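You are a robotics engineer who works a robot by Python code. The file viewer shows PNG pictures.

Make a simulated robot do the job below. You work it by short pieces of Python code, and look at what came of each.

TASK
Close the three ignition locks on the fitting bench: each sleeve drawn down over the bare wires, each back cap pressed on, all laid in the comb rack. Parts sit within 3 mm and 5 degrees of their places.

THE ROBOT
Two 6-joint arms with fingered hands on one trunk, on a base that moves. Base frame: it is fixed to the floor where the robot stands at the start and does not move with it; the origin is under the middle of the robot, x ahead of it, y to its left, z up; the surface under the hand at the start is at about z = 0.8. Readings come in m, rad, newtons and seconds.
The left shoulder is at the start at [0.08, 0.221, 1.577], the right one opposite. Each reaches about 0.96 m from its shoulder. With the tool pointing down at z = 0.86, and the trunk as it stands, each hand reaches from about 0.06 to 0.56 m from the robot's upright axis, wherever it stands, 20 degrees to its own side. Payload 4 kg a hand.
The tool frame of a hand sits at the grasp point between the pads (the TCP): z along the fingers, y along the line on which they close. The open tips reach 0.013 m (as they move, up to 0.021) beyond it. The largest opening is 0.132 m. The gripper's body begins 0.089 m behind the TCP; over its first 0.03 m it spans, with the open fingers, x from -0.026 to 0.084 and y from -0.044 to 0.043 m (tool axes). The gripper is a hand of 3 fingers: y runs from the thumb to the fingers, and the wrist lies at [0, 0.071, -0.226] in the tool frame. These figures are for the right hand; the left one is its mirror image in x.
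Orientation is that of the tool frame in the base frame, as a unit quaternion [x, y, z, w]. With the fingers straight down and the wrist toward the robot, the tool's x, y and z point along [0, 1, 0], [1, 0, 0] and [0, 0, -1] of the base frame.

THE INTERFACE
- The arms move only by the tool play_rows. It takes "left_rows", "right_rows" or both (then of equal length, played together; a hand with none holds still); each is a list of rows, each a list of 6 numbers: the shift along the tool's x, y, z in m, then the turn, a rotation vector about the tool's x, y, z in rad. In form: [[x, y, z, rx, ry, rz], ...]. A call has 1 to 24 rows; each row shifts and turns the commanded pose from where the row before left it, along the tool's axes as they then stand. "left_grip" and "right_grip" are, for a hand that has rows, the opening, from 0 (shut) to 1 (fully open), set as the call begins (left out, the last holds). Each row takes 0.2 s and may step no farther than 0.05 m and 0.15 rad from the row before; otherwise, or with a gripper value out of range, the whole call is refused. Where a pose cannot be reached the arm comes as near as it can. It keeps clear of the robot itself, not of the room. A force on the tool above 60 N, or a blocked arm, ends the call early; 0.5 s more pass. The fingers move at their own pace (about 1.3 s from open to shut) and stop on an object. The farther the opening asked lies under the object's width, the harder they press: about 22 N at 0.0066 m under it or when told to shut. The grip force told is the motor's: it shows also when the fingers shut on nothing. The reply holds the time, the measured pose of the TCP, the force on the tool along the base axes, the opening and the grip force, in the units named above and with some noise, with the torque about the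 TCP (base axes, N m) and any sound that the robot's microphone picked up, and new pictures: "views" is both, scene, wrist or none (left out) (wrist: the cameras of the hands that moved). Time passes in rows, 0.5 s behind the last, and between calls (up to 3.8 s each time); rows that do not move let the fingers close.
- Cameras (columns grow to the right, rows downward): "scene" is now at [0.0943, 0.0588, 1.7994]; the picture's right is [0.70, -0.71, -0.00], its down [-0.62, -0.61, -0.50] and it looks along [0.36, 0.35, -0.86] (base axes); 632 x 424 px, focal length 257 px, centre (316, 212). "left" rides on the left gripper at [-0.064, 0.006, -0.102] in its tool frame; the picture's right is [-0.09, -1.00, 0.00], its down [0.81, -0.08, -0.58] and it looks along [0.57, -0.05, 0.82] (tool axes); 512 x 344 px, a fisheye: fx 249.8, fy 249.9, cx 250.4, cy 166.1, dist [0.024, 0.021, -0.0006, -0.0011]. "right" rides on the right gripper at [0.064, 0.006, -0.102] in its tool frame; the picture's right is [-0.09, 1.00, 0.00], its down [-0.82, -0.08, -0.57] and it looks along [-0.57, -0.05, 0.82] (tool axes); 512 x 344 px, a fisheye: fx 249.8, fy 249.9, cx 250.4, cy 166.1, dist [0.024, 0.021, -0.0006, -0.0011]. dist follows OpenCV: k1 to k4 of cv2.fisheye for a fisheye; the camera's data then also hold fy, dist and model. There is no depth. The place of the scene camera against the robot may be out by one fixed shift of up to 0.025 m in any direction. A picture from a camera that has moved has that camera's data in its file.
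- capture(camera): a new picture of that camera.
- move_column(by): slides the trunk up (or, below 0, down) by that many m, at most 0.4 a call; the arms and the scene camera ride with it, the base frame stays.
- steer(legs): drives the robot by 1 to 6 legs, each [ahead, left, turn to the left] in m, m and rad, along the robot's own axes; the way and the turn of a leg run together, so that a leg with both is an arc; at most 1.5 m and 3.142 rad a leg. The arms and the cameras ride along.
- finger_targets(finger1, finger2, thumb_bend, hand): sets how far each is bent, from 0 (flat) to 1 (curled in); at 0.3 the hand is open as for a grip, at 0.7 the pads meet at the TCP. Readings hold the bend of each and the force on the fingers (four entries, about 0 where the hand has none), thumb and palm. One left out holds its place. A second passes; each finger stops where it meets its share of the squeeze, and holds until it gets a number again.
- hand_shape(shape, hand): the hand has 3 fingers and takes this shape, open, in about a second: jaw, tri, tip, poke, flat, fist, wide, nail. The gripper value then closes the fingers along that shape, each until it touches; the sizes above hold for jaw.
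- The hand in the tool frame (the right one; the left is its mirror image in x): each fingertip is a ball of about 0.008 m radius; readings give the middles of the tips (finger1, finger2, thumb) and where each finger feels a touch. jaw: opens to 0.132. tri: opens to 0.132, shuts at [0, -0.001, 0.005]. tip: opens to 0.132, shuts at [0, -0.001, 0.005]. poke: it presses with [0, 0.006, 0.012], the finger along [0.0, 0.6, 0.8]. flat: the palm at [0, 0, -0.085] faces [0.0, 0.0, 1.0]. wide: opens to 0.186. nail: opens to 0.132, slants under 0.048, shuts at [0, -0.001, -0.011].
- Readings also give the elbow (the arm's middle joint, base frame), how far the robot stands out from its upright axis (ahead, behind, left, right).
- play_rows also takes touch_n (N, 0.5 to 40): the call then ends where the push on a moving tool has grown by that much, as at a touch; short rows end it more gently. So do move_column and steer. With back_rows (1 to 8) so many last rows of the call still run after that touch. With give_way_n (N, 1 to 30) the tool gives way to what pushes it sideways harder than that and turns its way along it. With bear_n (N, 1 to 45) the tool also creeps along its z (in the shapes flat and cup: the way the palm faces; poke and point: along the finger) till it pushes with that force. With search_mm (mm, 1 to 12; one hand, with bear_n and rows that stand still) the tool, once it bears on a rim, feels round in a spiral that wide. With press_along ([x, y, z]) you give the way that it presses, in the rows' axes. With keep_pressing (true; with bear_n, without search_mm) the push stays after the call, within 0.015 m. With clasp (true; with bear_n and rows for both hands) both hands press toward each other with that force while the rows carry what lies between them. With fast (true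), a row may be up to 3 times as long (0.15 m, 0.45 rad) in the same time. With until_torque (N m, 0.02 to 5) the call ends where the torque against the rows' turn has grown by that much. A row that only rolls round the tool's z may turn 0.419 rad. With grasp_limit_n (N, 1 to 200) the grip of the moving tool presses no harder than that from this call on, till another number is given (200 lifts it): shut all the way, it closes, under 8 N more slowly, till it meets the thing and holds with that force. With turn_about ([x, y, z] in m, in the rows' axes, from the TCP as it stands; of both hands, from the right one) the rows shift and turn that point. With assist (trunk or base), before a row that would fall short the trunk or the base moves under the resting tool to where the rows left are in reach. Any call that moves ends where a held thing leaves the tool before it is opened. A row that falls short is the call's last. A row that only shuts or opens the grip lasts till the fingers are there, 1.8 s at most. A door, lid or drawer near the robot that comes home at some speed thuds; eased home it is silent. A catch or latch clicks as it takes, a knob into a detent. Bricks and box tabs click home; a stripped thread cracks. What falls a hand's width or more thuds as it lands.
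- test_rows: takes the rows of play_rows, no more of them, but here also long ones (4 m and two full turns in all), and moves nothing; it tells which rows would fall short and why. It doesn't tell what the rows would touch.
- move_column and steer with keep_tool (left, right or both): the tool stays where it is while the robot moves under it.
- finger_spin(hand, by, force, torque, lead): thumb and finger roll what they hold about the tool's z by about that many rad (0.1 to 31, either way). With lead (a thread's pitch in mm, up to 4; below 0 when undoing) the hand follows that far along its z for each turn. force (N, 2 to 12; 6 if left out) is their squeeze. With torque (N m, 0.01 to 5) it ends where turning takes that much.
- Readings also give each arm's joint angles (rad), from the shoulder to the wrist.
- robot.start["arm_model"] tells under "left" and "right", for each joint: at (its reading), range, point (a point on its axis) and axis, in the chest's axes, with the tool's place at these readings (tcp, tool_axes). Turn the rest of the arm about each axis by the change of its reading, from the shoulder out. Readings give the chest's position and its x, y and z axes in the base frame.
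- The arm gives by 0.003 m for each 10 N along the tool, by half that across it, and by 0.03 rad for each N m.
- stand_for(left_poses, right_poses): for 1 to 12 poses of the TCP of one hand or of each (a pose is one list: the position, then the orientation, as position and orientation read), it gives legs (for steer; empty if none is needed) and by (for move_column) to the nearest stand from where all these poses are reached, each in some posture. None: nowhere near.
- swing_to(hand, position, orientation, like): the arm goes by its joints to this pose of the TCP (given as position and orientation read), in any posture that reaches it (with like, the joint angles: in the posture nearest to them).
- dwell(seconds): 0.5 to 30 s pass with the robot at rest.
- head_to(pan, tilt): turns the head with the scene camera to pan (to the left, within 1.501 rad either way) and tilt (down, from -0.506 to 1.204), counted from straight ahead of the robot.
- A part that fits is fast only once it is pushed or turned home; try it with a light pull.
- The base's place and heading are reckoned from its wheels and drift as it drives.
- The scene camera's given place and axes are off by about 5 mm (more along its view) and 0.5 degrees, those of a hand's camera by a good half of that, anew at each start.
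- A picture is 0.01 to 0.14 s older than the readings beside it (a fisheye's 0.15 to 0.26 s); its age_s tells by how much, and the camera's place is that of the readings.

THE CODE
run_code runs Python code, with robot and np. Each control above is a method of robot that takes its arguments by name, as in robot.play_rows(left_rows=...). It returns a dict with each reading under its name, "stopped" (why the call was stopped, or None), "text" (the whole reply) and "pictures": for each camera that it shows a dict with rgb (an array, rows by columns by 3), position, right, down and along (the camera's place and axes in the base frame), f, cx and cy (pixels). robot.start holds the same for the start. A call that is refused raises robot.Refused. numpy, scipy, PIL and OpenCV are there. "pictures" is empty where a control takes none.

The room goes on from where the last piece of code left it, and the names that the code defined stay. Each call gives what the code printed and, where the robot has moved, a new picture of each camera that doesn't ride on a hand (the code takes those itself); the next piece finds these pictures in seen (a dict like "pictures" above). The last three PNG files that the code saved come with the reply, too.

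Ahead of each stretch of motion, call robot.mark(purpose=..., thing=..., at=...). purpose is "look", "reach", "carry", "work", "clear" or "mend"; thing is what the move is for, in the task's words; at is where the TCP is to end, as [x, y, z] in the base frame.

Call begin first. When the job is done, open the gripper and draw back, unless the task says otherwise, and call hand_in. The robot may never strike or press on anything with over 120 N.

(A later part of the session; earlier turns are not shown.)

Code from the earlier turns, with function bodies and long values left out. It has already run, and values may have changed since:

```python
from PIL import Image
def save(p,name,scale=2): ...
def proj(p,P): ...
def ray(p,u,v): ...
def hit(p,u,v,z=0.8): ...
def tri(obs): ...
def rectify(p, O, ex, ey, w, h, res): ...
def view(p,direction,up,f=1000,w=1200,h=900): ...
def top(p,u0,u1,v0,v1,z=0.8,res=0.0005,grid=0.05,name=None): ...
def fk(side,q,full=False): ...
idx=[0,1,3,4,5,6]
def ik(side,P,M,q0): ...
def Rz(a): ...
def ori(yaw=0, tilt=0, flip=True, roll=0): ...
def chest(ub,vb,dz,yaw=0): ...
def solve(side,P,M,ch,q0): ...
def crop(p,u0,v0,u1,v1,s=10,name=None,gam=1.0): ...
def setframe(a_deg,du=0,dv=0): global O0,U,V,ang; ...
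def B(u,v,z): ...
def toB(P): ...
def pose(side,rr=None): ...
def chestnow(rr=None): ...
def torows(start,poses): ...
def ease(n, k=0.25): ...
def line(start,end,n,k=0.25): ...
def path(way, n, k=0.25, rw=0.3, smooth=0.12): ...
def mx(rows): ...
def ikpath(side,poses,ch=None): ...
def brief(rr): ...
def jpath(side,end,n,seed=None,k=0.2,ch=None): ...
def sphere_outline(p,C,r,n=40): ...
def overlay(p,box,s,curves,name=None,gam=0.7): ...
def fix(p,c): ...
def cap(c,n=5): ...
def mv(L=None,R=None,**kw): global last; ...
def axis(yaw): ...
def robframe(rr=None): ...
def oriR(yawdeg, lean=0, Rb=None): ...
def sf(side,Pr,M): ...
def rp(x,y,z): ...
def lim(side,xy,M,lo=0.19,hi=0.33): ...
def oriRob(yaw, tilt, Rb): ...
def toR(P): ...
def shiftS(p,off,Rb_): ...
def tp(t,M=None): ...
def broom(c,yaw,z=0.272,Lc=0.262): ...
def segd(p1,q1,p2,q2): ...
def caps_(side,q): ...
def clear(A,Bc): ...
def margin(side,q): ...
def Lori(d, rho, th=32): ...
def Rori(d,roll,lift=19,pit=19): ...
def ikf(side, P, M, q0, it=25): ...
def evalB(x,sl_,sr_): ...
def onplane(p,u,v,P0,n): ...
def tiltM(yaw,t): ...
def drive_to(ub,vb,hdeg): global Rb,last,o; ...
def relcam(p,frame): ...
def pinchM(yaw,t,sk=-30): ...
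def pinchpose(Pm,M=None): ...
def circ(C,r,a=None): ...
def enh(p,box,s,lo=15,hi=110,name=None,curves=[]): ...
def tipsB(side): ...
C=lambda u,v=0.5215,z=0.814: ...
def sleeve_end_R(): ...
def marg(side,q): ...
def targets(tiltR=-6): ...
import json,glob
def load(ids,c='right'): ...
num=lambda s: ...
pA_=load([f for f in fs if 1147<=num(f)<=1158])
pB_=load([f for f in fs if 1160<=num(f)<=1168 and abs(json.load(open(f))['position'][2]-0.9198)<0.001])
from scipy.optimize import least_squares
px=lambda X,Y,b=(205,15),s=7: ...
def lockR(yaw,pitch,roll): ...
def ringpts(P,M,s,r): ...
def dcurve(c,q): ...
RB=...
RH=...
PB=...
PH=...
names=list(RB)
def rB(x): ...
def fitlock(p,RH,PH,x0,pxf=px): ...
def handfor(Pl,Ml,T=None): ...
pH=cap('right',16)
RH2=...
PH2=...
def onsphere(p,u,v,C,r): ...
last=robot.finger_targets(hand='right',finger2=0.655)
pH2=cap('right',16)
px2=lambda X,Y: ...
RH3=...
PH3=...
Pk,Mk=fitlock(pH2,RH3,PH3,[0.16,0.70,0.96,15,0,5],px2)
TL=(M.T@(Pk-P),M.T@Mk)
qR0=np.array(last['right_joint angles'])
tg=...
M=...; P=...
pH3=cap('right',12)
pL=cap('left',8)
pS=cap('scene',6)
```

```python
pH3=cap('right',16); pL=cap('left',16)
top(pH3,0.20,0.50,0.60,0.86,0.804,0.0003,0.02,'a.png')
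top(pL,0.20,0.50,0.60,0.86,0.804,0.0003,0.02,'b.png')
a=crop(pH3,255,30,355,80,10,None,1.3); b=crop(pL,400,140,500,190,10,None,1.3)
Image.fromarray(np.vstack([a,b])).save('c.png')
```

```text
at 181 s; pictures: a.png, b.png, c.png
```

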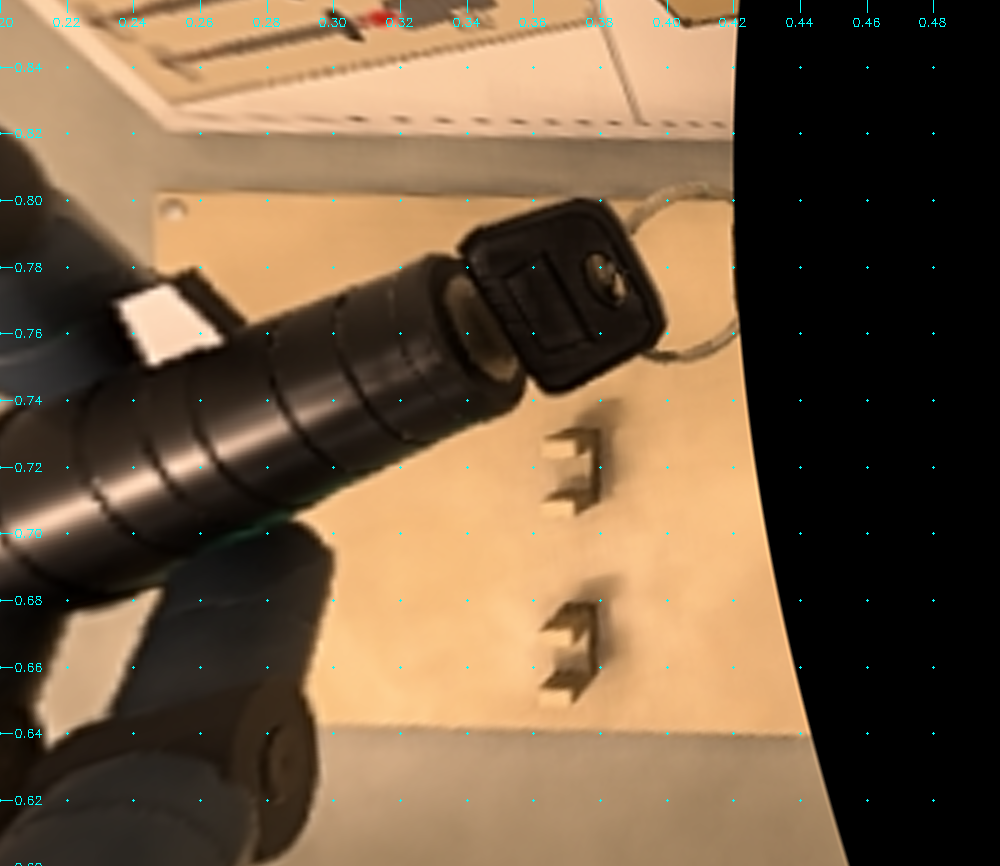

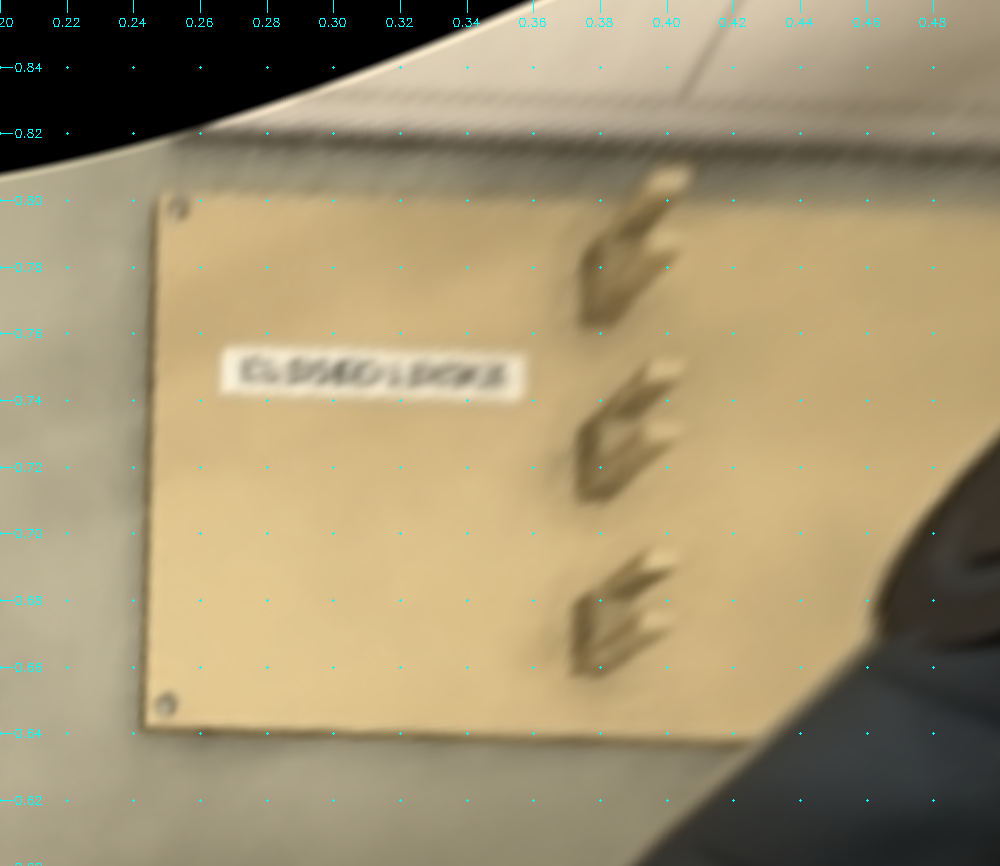

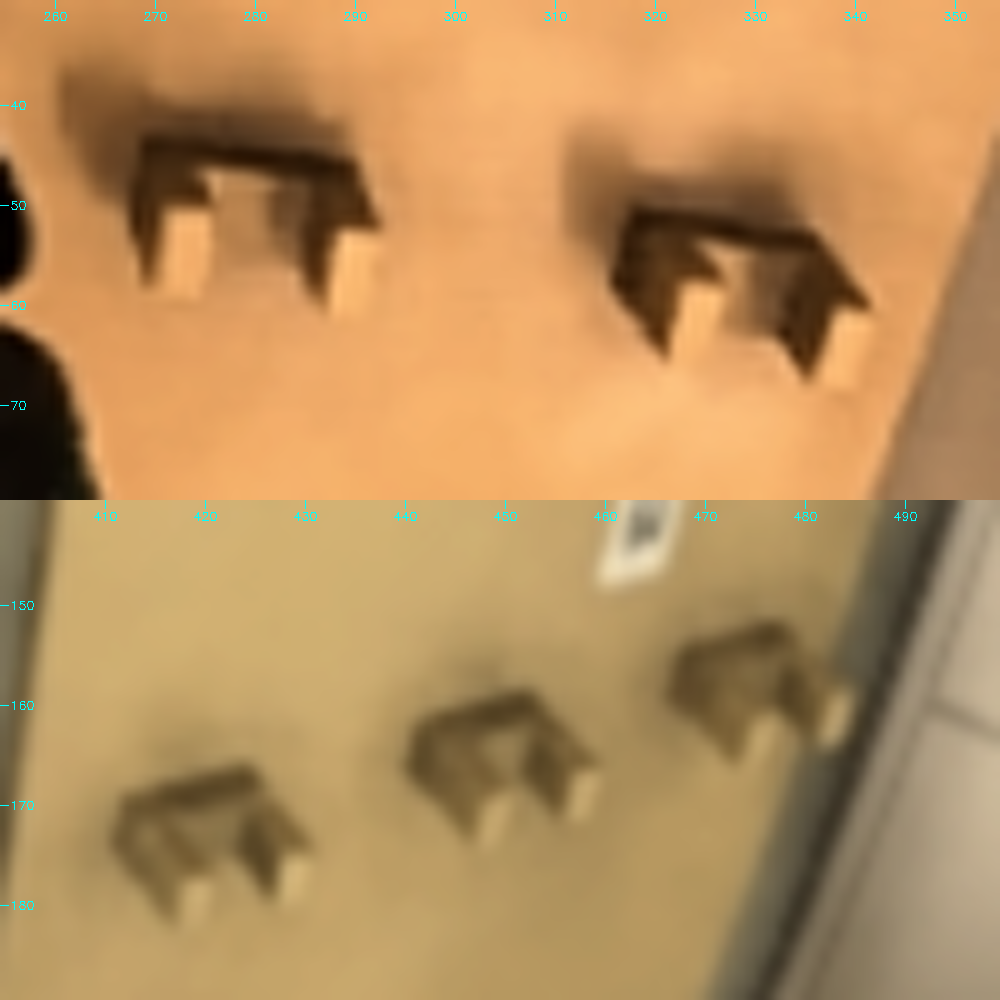

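```python
setframe(-40.5)
pr={'nm':((338.5,64.5),(419,179.5)),'np':((324,62),(428.7,177)),'mm':((289.7,56.7),(448.7,171.3)),'mp':((273,54.8),(457.8,168.7))}
for k,(a,b) in pr.items():
    X,e=tri([(pH3,*a),(pL,*b)]); print(k,np.round(toB(X),4),e)
zt=0.8215
for b in [(475.5,163.3),(483,161)]: print(np.round(toB(hit(pL,*b,zt)),4))
# saddle
for nm,a in dict(mid_front_base=(279.5,44),mid_front_saddle=(279.5,46.8)).items(): print(nm,np.round(toB(hit(pH3,*a,0.804)),4))
print(np.round(toB(pH3['position']),4))
top(pH3,0.20,0.50,0.60,0.86,0.804,0.0003,0.02,'a.png')
top(pL,0.20,0.70,0.40,0.86,0.804,0.0005,0.02,'b.png')
crop(pH3,100,20,200,170,7,'c.png',1.3)
```

```text
nm [0.362 0.667 0.823] [array([ 0.7, -0.3]), array([ 0.4, -0.4])]
np [0.362 0.683 0.824] [array([ 0.8, -0.4]), array([ 0.5, -0.4])]
mm [0.362 0.719 0.823] [array([ 0.9, -0.5]), array([ 0.5, -0.4])]
mp [0.362 0.735 0.824] [array([ 0.7, -0.4]), array([ 0.4, -0.3])]
[0.365 0.773 0.822]
[0.365 0.789 0.822]
mid_front_base [0.367 0.727 0.804]
mid_front_saddle [0.364 0.727 0.804]
[0.45  0.779 1.05 ]
at 181 s; pictures: a.png, b.png, c.png
```

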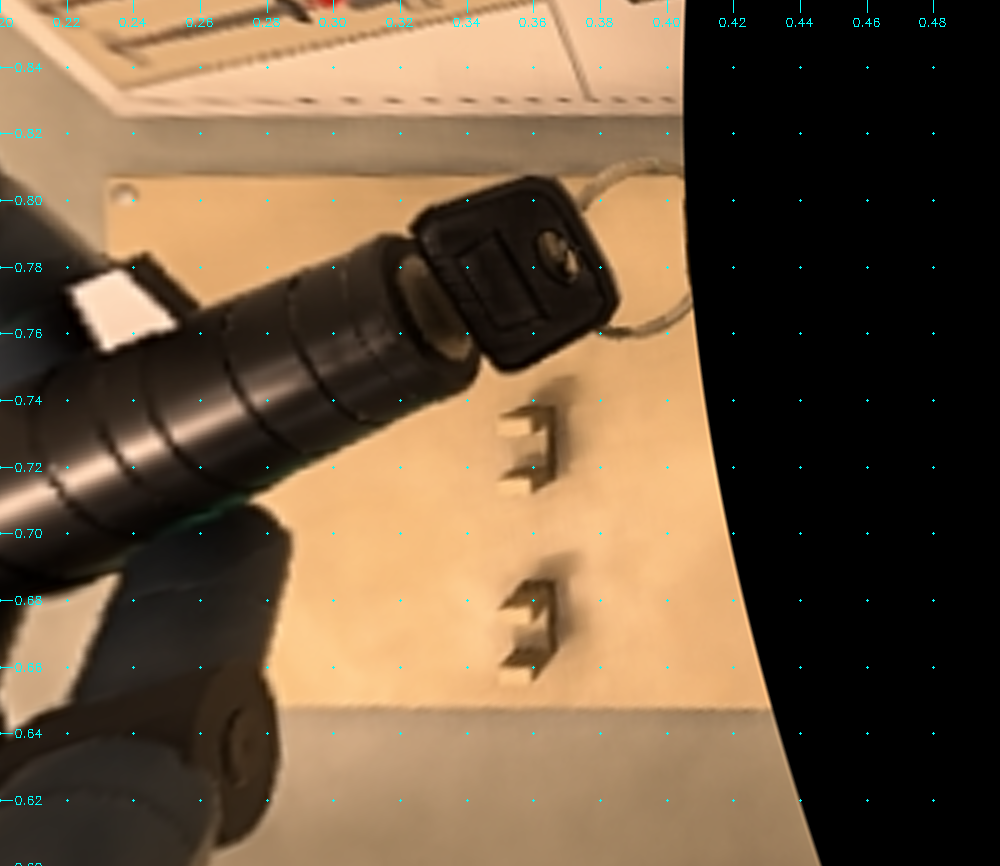

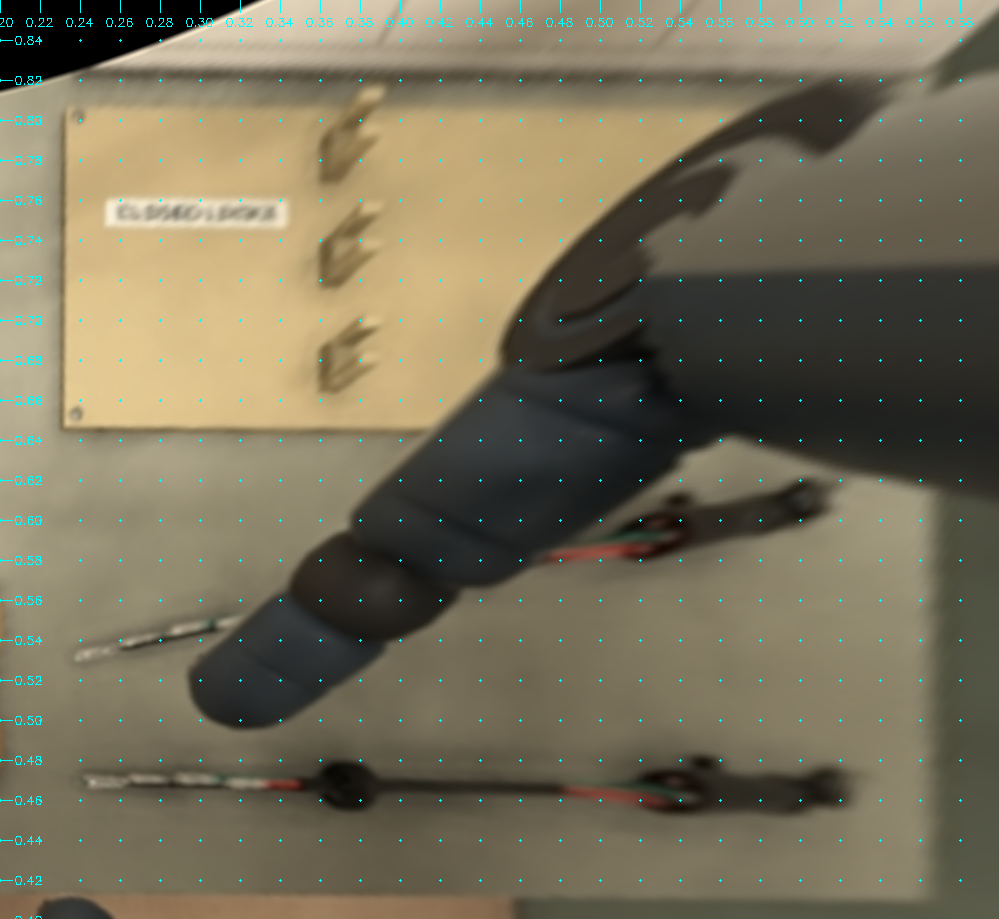

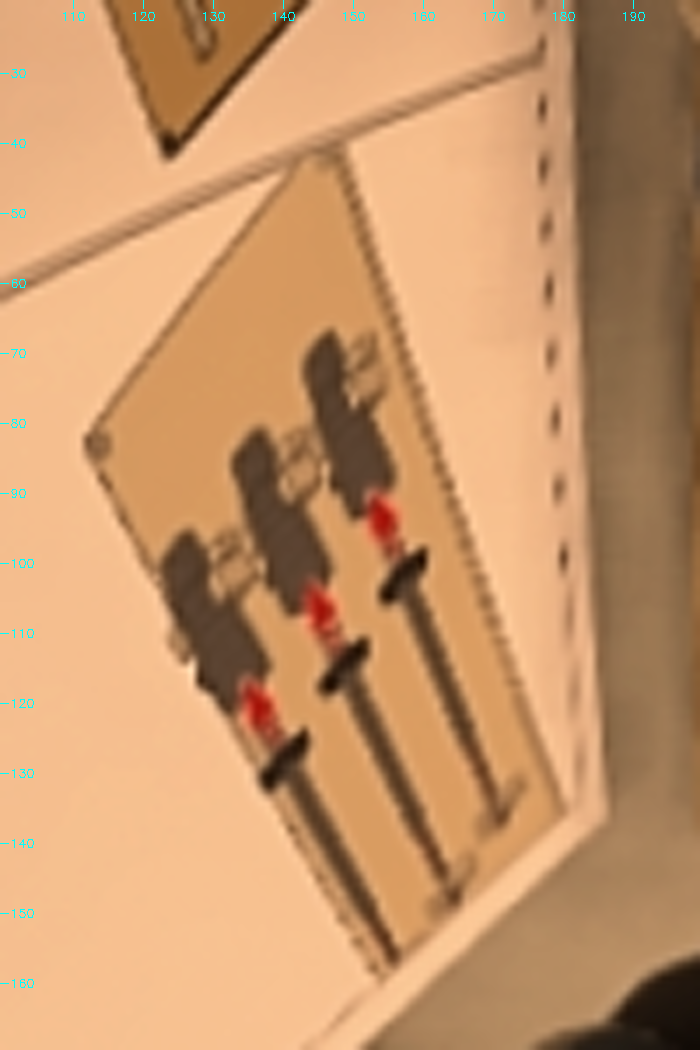

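```python
fs=sorted(glob.glob('pics/*_right.json'),key=num)
pH1=load([f for f in fs if 1181<=num(f)<=1215 and abs(json.load(open(f))['position'][2]-0.9444)<0.001])
a=enh(pH3,(195,15,295,190),7,5,110,'a.png')
b=enh(pH3,(195,15,275,95),12,3,60,'b.png')
c=np.hstack([enh(pB_,(220,15,295,90),9,3,60),enh(pH1,(220,15,295,90),9,3,60)]); Image.fromarray(c).save('c.png')
```

```text
at 181 s; pictures: a.png, b.png, c.png
```

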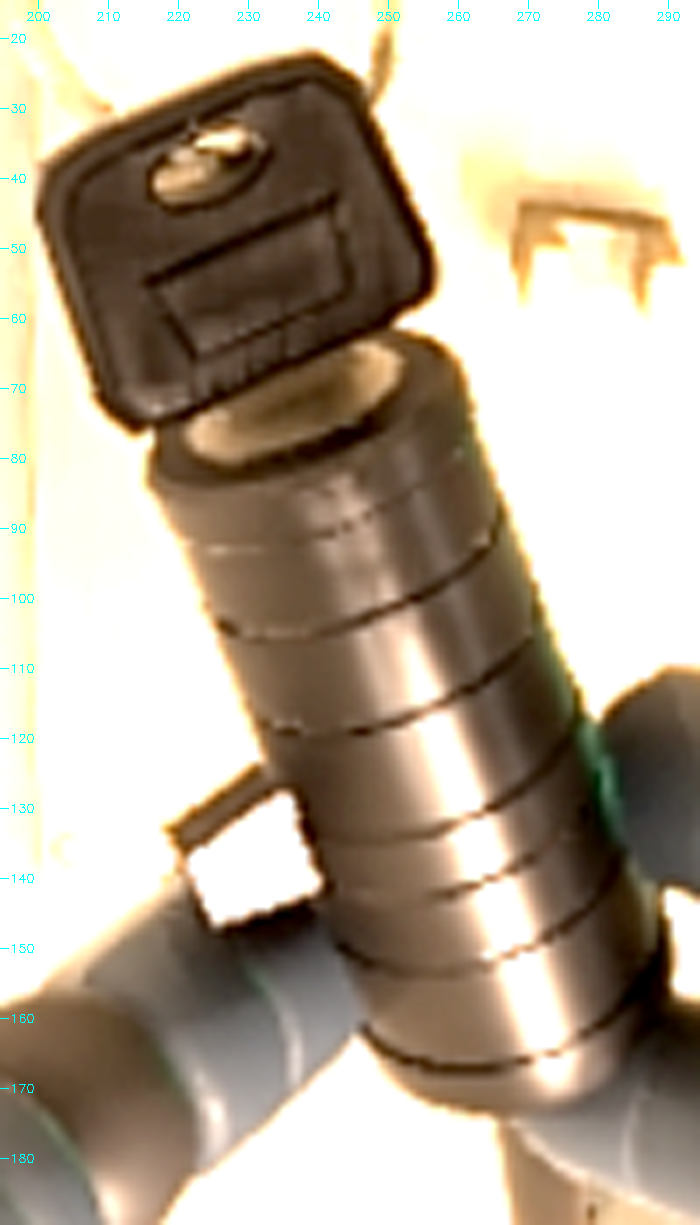

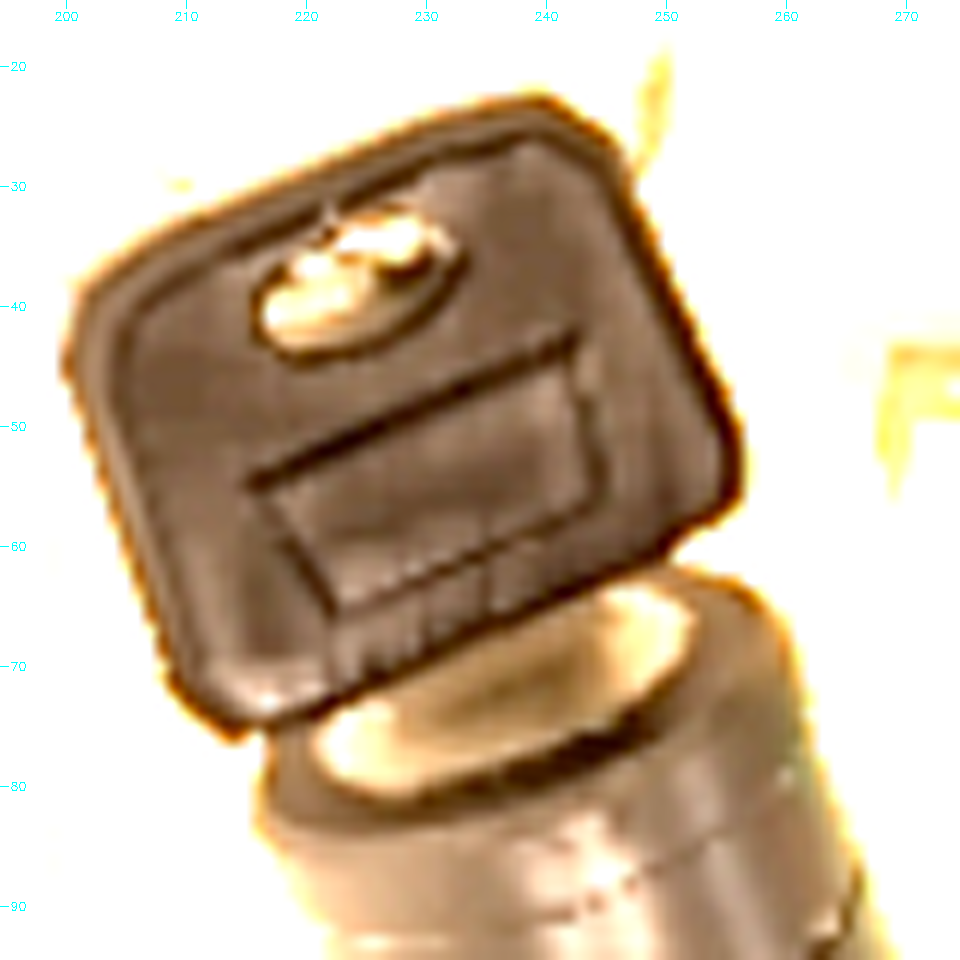

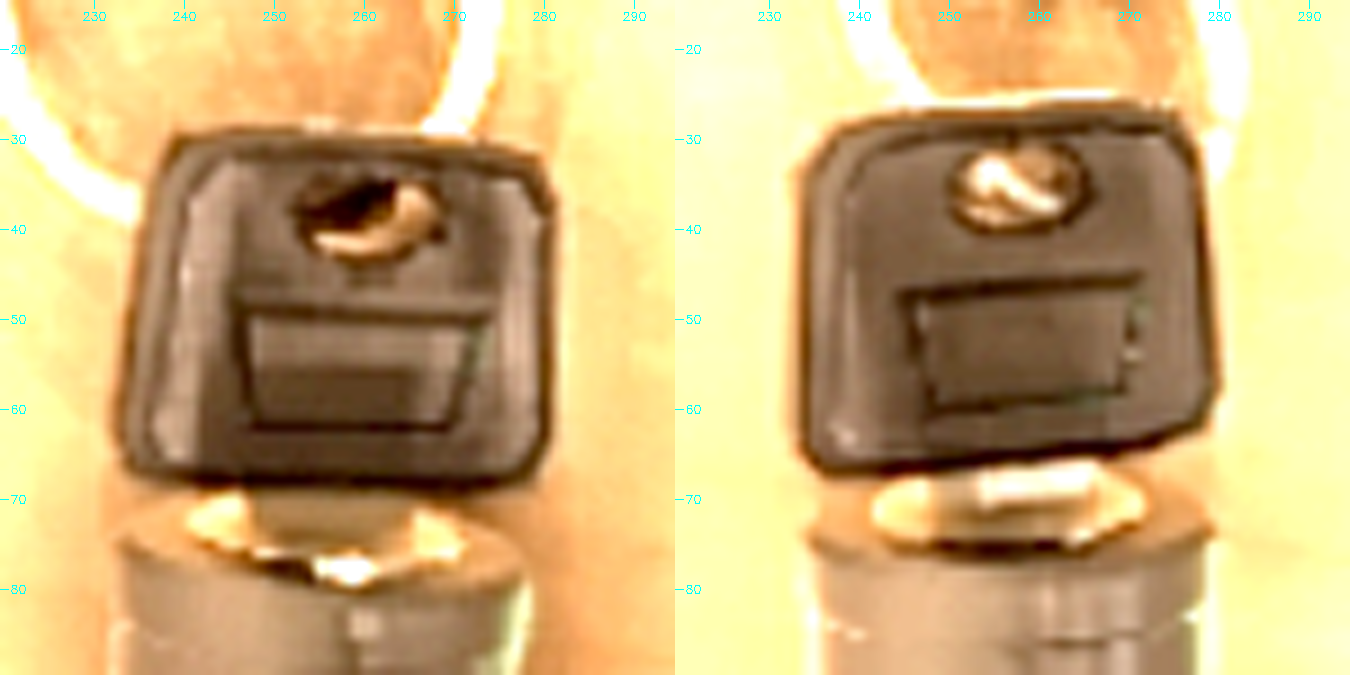

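```python
def conv(D,b,s): return {k:([px(*q,b,s) for q in v] if isinstance(v,list) else px(*v,b,s)) for k,v in D.items()}
RA={'rear':[(350,1122),(260,1090),(470,1080)],'rim':[(350,1080),(205,990),(260,1058),(460,1052),(523,960)],'g4':[(350,972),(220,935),(480,935)],'g3':[(320,902),(440,880)],'g2':[(300,835),(440,810)],'g1':[(290,730),(180,692),(445,680)],'g0':[(290,627),(160,585),(450,565)],'front':[(280,470),(143,448),(452,410)]}
PA={'t1':(183,262),'t2':(370,237),'t3':(205,345),'t4':(365,323),'lro':(95,868),'lfo':(92,812)}
R4={'rear':[(510,1112),(410,1092),(610,1070)],'rim':[(490,1069),(362,1025),(410,1058),(600,1032),(664,950)],'g4':[(440,974),(340,945),(570,930)],'g3':[(410,903),(540,858)],'g2':[(400,842),(530,785)],'g1':[(330,735),(255,722),(480,680)],'g0':[(300,637),(218,620),(480,555)],'front':[(240,490),(150,470),(460,362)]}
sub=lambda D,ks:{k:D[k] for k in ks}
T4=['t1','t2','t3','t4']; LG=['lro','lfo']
views=[(pA_,0,conv(RA,(205,30),7),conv(PA,(205,30),7)),
 (pB_,0,conv(RB,(205,15),7),{**conv(sub(PB,LG),(205,15),7),**conv(dict(t1=(237,307),t2=(492,318),t3=(255,424),t4=(452,430)),(220,15),9)}),
 (pH1,1,conv(RH,(205,15),7),{**conv(sub(PH,LG),(205,15),7),**conv(dict(t1=(222,292),t2=(470,277),t3=(255,413),t4=(452,392)),(220,15),9)}),
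 (pH,2,conv(RH2,(205,15),7),conv(sub(PH2,LG+T4),(205,15),7)),
 (pH2,3,conv(RH3,(195,15),7),conv(sub(PH3,LG+T4),(195,15),7)),
 (pH3,4,conv(R4,(195,15),7),{**conv(dict(lro=(215,930),lfo=(186,858)),(195,15),7),**conv(dict(t1=(250,487),t2=(578,338),t3=(336,620),t4=(606,500)),(195,15),12)})]
def model(m):
    ss=np.r_[0,m[0:7]]*1e-3; rr=np.r_[12,12,m[7]+(m[8]-m[7])*(m[1:7]-16)/35]*1e-3
    pts=dict(t1=[m[9],m[10],m[13]],t2=[m[9],-m[10],m[13]],t3=[m[11],m[12],m[13]],t4=[m[11],-m[12],m[13]],lro=[m[14],m[16],m[17]],lfo=[m[15],m[16],m[17]])
    return ss,rr,{k:np.array(v)*1e-3 for k,v in pts.items()}
def resview(p,P,M,R_,P_,mod):
    ss,rr,pts=mod; out=[]
    for k,s,r in zip(names,ss,rr):
        if k in R_:
            c=proj(p,ringpts(P,M,s,r)); out+=[dcurve(c,q) for q in R_[k]]
    for k,q in P_.items(): out+=list(proj(p,P+M@pts[k])-q)
    return out
def full(x):
    mod=model(x[:18]); out=[]; Q=x[18:].reshape(-1,6)
    for j,(p,i,R_,P_) in enumerate(views):
        q=Q[j]; out+=resview(p,B(*(q[:3]*1e-3)),lockR(*q[3:]),R_,P_,mod)
    out+=[(Q[0,2]-813.5)*0.5,(Q[1,2]-813.5)*0.5,(Q[0,4]+1)*0.3,(Q[1,4]+1)*0.3,(Q[0,5]-Q[1,5])*1,(x[17]-3)*0.3]
    return out
m0=[4,13,19,24,32,39,49,11,9.5,60.7,5.7,55,4.6,2.5,17.5,22.6,17.2,3]
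q0=[[92,524,813.5,3,-1,10],[92,524,813.5,3,-1,10],[97,518,841,10,-3,12],[149,697,958,13,-6,19],[149,701,958,14,-1,18],[355,762,958,22,-3,18]]
sol=least_squares(full,np.r_[m0,np.ravel(q0)],diff_step=None,x_scale=1.0,loss='soft_l1',f_scale=0.5)
np.set_printoptions(precision=4,suppress=True,linewidth=160)
print(np.round(sol.x[:18],1)); print(np.round(sol.x[18:].reshape(-1,6),1),np.std(sol.fun))
J=sol.jac; sd=np.sqrt(np.diag(np.linalg.inv(J.T@J)))*np.std(sol.fun); print(np.round(sd[18:].reshape(-1,6),1))
MODL=model(sol.x[:18])
```

```text
[ 4.2 13.  19.1 24.  32.2 39.2 48.9 11.1  9.5 60.3  5.7 54.9  4.8  2.6 19.7 25.2 17.9  3.3]
[[ 90.3 522.4 813.4   3.5   0.7  11.7]
 [ 92.2 524.3 813.7   3.7  -0.9  12.2]
 [ 98.1 517.9 841.   10.1  -2.5  16.7]
 [150.4 696.7 958.8  12.7  -5.3  21. ]
 [149.6 701.1 958.1  14.6  -0.6  17.8]
 [359.7 754.1 958.8  24.7  -3.1  16.4]] 0.4492378295310329
[[0.6 0.2 0.6 0.2 1.1 2. ]
 [0.5 0.2 0.6 0.2 0.9 2. ]
 [0.6 0.2 0.6 0.3 1.  2.2]
 [0.7 0.2 0.5 0.3 0.9 1.9]
 [0.8 0.2 0.6 0.2 0.9 1.7]
 [0.7 0.2 0.5 0.2 1.  1.9]]
at 181 s; pictures: none, as the robot has not moved
```

```python
q=sol.x[18:].reshape(-1,6)[5]; Pk=B(*(q[:3]*1e-3)); Mk=lockR(*q[3:])
P,M=pose('right'); TL=(M.T@(Pk-P),M.T@Mk); print(TL[0],TL[1])
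print('tips in lock frame',np.round([Mk.T@(P+M@np.array(t)-Pk) for t in last['right_fingertips']],4))
def outl(pts,x):
    return np.array([M.T@(onplane(pH3,u/2,v/2,P+M[:,0]*x,M[:,0])-P) for u,v in pts])
oF=outl([(585,222),(640,235),(680,235),(703,248),(712,268),(760,302),(800,308),(826,340)],0.012); oT=outl([(440,280),(400,315),(372,325),(320,365),(280,380),(240,398),(228,425),(208,520),(200,650)],0.0)
print(np.round(oF*1000,1)); print(np.round(oT*1000,1))
print('in lock frame'); print(np.round((oF-TL[0])@TL[1]*1000,1)); print(np.round((oT-TL[0])@TL[1]*1000,1))
qR0=np.array(last['right_joint angles']); ch=chestnow(); c,Rc=ch
for v in (0.675,0.727,0.78):
  for roll in (0,8):
    for t in [(B(0.538,v,0.816),lockR(0,0,roll)),(B(0.525,v,0.88),lockR(0,-5,roll))]:
        P_,M_=handfor(*t); q_,e=ikf('right',Rc.T@(P_-c),Rc.T@M_,qR0); print(v,roll,np.round(toB(P_),3),np.round(q_[idx],2),round(e,4))
```

```text
[-0.0041  0.0087  0.009 ] [[ 0.9603 -0.2608 -0.099 ]
 [-0.2226 -0.9303  0.2915]
 [-0.1682 -0.2579 -0.9514]]
tips in lock frame [[ 0.0137 -0.0152  0.0038]
 [-0.0088 -0.0028  0.0062]
 [ 0.009   0.0184 -0.0021]]
[[ 12.   23.9  28.1]
 [ 12.   37.   17.3]
 [ 12.   47.7  16.1]
 [ 12.   51.3   7.8]
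 [ 12.   49.7  -2.7]
 [ 12.   55.  -18.4]
 [ 12.   63.3 -21.7]
 [ 12.   63.2 -33.1]]
[[  0.  -18.1  23. ]
 [  0.  -26.9   6. ]
 [  0.  -33.7   2.4]
 [  0.  -43.5 -13. ]
 [  0.  -52.4 -17.8]
 [  0.  -61.1 -23.6]
 [  0.  -60.3 -32.5]
 [  0.  -53.9 -57.3]
 [  0.  -45.6 -81.3]]
in lock frame
[[  8.9 -23.3 -15.4]
 [  7.8 -32.7  -1.3]
 [  5.6 -42.4   3. ]
 [  6.2 -43.5  11.9]
 [  8.3 -39.3  21.5]
 [  9.8 -40.3  37.9]
 [  8.5 -47.1  43.5]
 [ 10.4 -44.1  54.3]]
[[  7.6  20.2 -21.5]
 [ 12.4  32.8  -8. ]
 [ 14.5  40.1  -6.5]
 [ 19.3  53.1   5.2]
 [ 22.1  62.7   7.2]
 [ 25.   72.2  10.2]
 [ 26.3  73.8  18.9]
 [ 29.   74.2  44.3]
 [ 31.2  72.7  69.6]]
0.675 0 [0.545 0.684 0.822] [ 0.52  0.47  1.2   0.2  -1.31  2.86] 0.0001
0.675 0 [0.533 0.684 0.885] [ 0.54  0.49  1.34  0.27 -1.51  2.91] 0.0
0.675 8 [0.545 0.683 0.823] [ 0.56  0.38  1.33  0.29 -1.25  2.82] 0.0
0.675 8 [0.533 0.683 0.886] [ 0.57  0.41  1.46  0.35 -1.44  2.89] 0.0
0.727 0 [0.545 0.736 0.822] [ 0.48  0.62  0.94  0.19 -1.2   2.89] 0.0002
0.727 0 [0.533 0.736 0.885] [ 0.49  0.63  1.11  0.26 -1.41  2.93] 0.0
0.727 8 [0.545 0.735 0.823] [ 0.51  0.52  1.11  0.28 -1.15  2.85] 0.0001
0.727 8 [0.533 0.735 0.886] [ 0.52  0.54  1.26  0.34 -1.35  2.91] 0.0
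0.78 0 [0.545 0.789 0.822] [ 0.44  0.88  0.47  0.2  -0.98  2.88] 0.0003
0.78 0 [0.533 0.789 0.885] [ 0.45  0.82  0.77  0.26 -1.25  2.93] 0.0
0.78 8 [0.545 0.788 0.823] [ 0.46  0.7   0.81  0.28 -1.02  2.85] 0.0
0.78 8 [0.533 0.788 0.886] [ 0.47  0.69  0.99  0.33 -1.23  2.92] 0.0001
at 181 s; pictures: none, as the robot has not moved
```

```python
print(np.round(outl([(668,250),(644,250),(700,250)],0.021)*1000,1)); print(np.round(outl([(772,333),(722,333),(826,340)],0.023)*1000,1))
print(np.round(outl([(275,405),(232,420),(315,400)],0.012)*1000,1)); print(np.round(outl([(405,345),(385,322)],0.008)*1000,1))
crop(pH3,100,100,420,300,4,'a.png',0.7)
```

```text
[[ 21.   35.9 -10.1]
 [ 21.   30.8  -9.5]
 [ 21.   42.7 -10.9]]
[[ 23.   43.1 -43.7]
 [ 23.   35.  -42.6]
 [ 23.   51.6 -46.7]]
[[ 12.  -40.5 -39.8]
 [ 12.  -48.2 -43.5]
 [ 12.  -32.6 -38.8]]
[[  8.  -19.9 -18.6]
 [  8.  -26.1  -9.2]]
at 181 s; pictures: a.png
```

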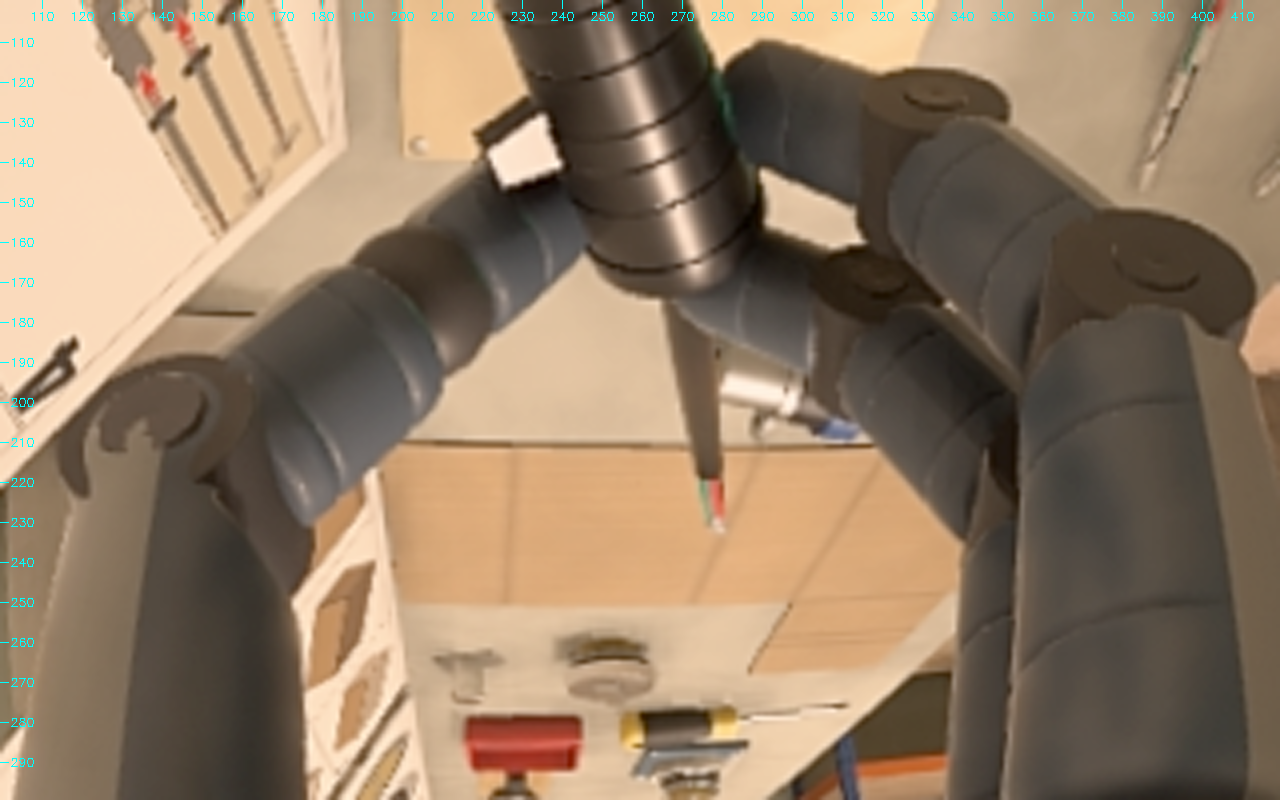

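```python
robot.mark(purpose='look',thing='comb rack',at=[float(x) for x in pose('right')[0]])
last=robot.head_to(pan=-0.55,tilt=0.95); brief(last)
pS=cap('scene',12); save(pS,'a.png')
c=proj(pS,B(0.5,0.73,0.85)); print(c)
x0,y0=int(c[0])-80,int(c[1])-60
crop(pS,x0,y0,x0+160,y0+120,7,'b.png',0.9)
```

```text
stopped: None clock 183.2
left B [0.1862, 0.4772, 0.9416] F [0.5 1.  0.2] T [ 0.    0.01 -0.02] gap 0.0398 grip 0.1 ff [0.1, 0.1, 0.0, 0.0, 0.0, 0.0] 
   q [-1.005, 0.052, 0.0, 2.119, -0.394, -1.562, -2.583] tips [[-0.0116, 0.0269, -0.0108], [0.0116, 0.0285, -0.0109], [-0.0002, -0.0289, -0.0122]]
right B [0.3684, 0.7646, 0.9652] F [ 0.   0.1 -1.1] T [ 0.01 -0.01  0.01] gap 0.0192 grip 16.0 ff [9.9, 8.0, 0.1, 0.1, 13.6, 0.0] 
   q [0.26, 0.457, 0.0, 1.614, 0.459, -1.529, 2.845] tips [[0.0126, 0.0209, 0.007], [-0.0125, 0.0151, 0.0053], [-0.0001, -0.011, 0.0047]]
right_touch : [[0.0096, 0.016, 0.0073], [-0.0081, 0.0138, 0.0042], [0.002, -0.0051, 0.0058]]
[333.054  195.1473]
at 183 s; pictures: scene, a.png, b.png
```

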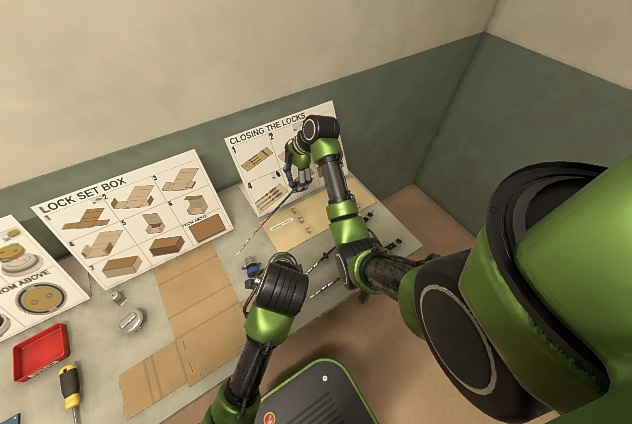

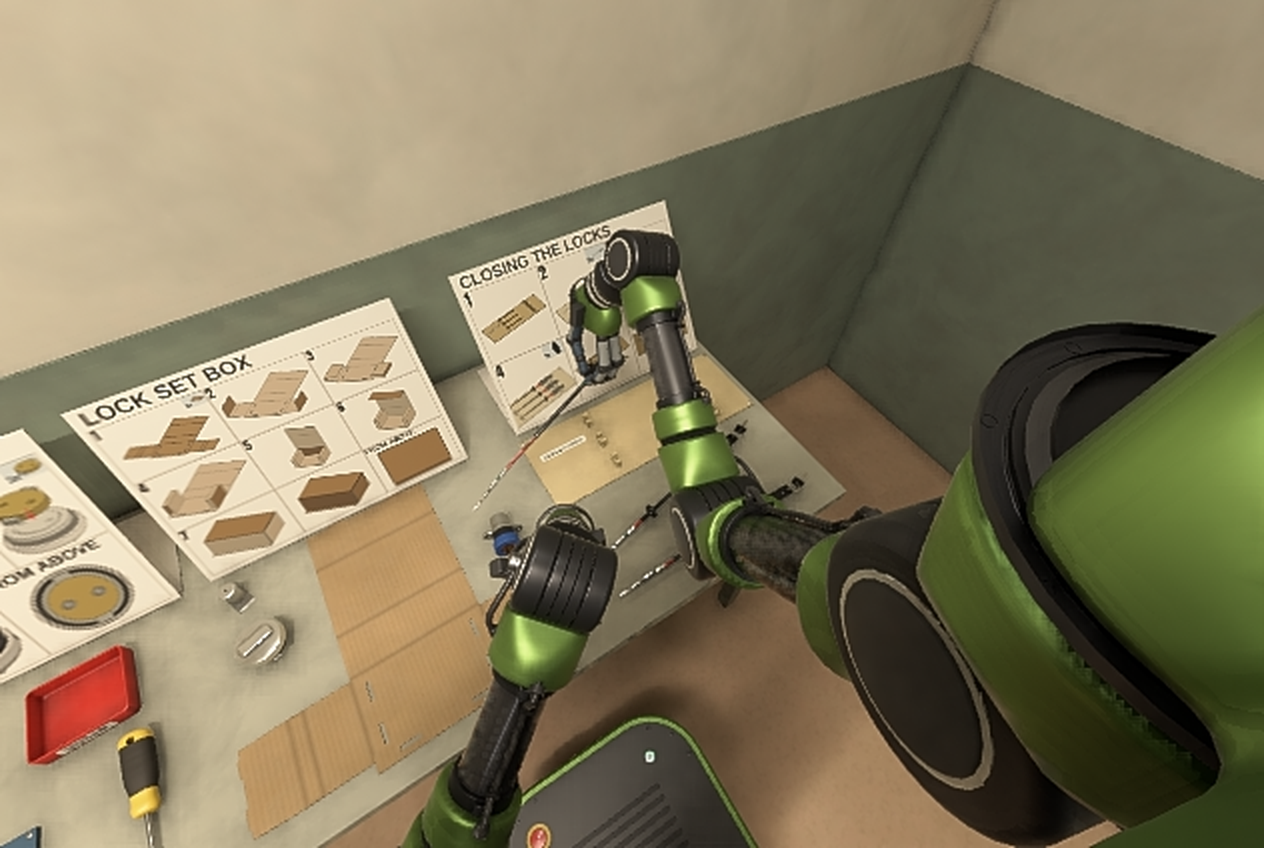

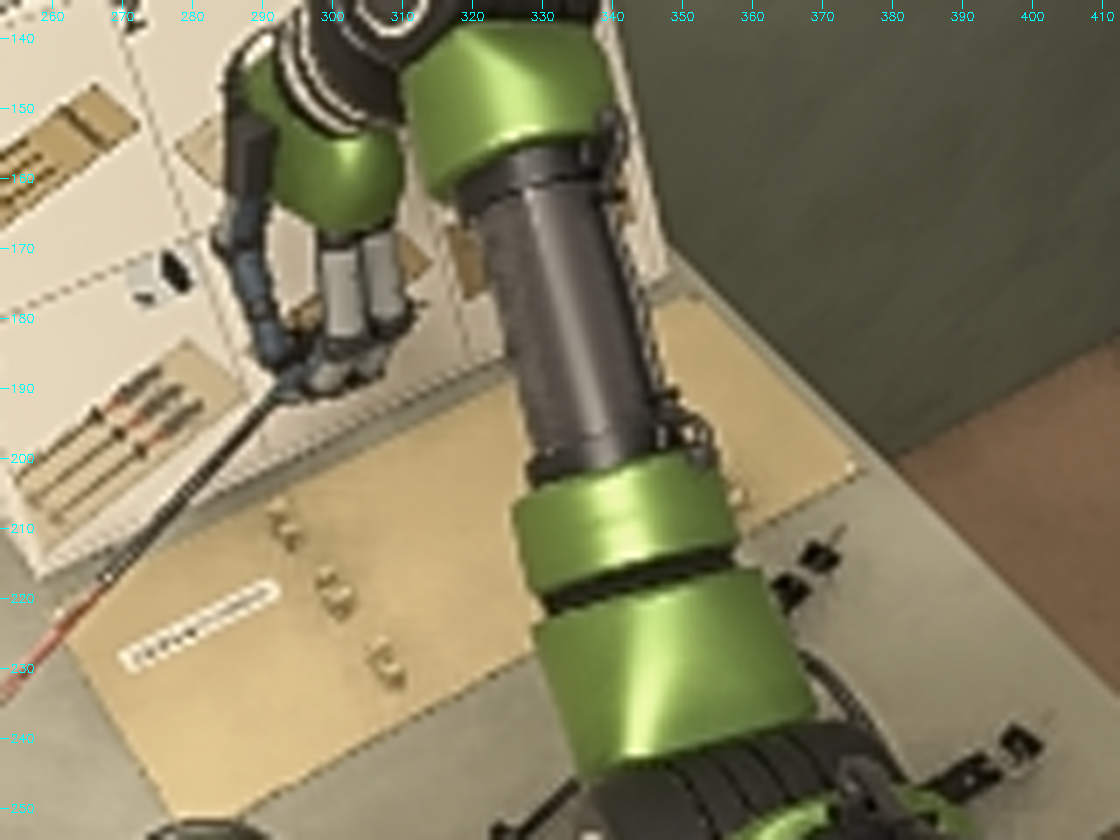

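```python
sR=pose('right')
w1=handfor(B(0.47,0.738,0.95),lockR(9,-2,6)); w2=handfor(B(0.548,0.727,0.905),lockR(0,0,0))
Rp=path([sR,w1,w2],12); print(mx(torows(sR,Rp))); print(np.round(ikpath('right',Rp)[[0,4,8,11]],2))
robot.mark(purpose='carry',thing='third ignition lock',at=[float(x) for x in handfor(B(0.538,0.727,0.816),lockR(0,0,0))[0]])
mv(R=Rp)
pH4=cap('right',16); pL=cap('left',12); save(pH4,'a.png'); top(pH4,0.26,0.66,0.62,0.84,0.804,0.0003,0.02,'b.png'); enh(pH4,(195,15,295,190),7,5,110,'c.png')
```

```text
(12, np.float64(0.0204), np.float64(0.06))
[[ 0.27  0.47  0.    1.59  0.45 -1.52  2.85  0.  ]
 [ 0.36  0.53  0.    1.49  0.33 -1.56  2.91  0.  ]
 [ 0.45  0.6   0.    1.3   0.23 -1.51  2.92  0.  ]
 [ 0.49  0.64  0.    1.18  0.18 -1.45  2.93  0.  ]]
stopped: None clock 186.2
left B [0.1862, 0.4772, 0.9416] F [-0.1  0.  -0.2] T [0. 0. 0.] gap 0.0398 grip 0.0 ff [0.1, 0.1, 0.0, 0.0, 0.0, 0.1] 
   q [-1.005, 0.051, 0.0, 2.121, -0.394, -1.562, -2.585] tips [[-0.0116, 0.0269, -0.0108], [0.0116, 0.0285, -0.0109], [-0.0002, -0.0289, -0.0122]]
right B [0.5534, 0.7362, 0.9114] F [-0.2 -1.5 -0.7] T [-0.   -0.01  0.02] gap 0.0192 grip 15.7 ff [9.6, 8.1, 0.1, 0.1, 13.5, 0.0] 
   q [0.489, 0.625, 0.0, 1.211, 0.182, -1.464, 2.927] tips [[0.0119, 0.0211, 0.0065], [-0.0125, 0.0151, 0.0053], [0.0008, -0.0102, 0.0049]]
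right_touch : [[0.0094, 0.0164, 0.0066], [-0.0077, 0.0137, 0.0038], [0.0026, -0.0051, 0.0057]]
right joints allow a turn about the tool's z of : [0.0, -1.396]
at 186 s; pictures: scene, a.png, b.png, c.png
```

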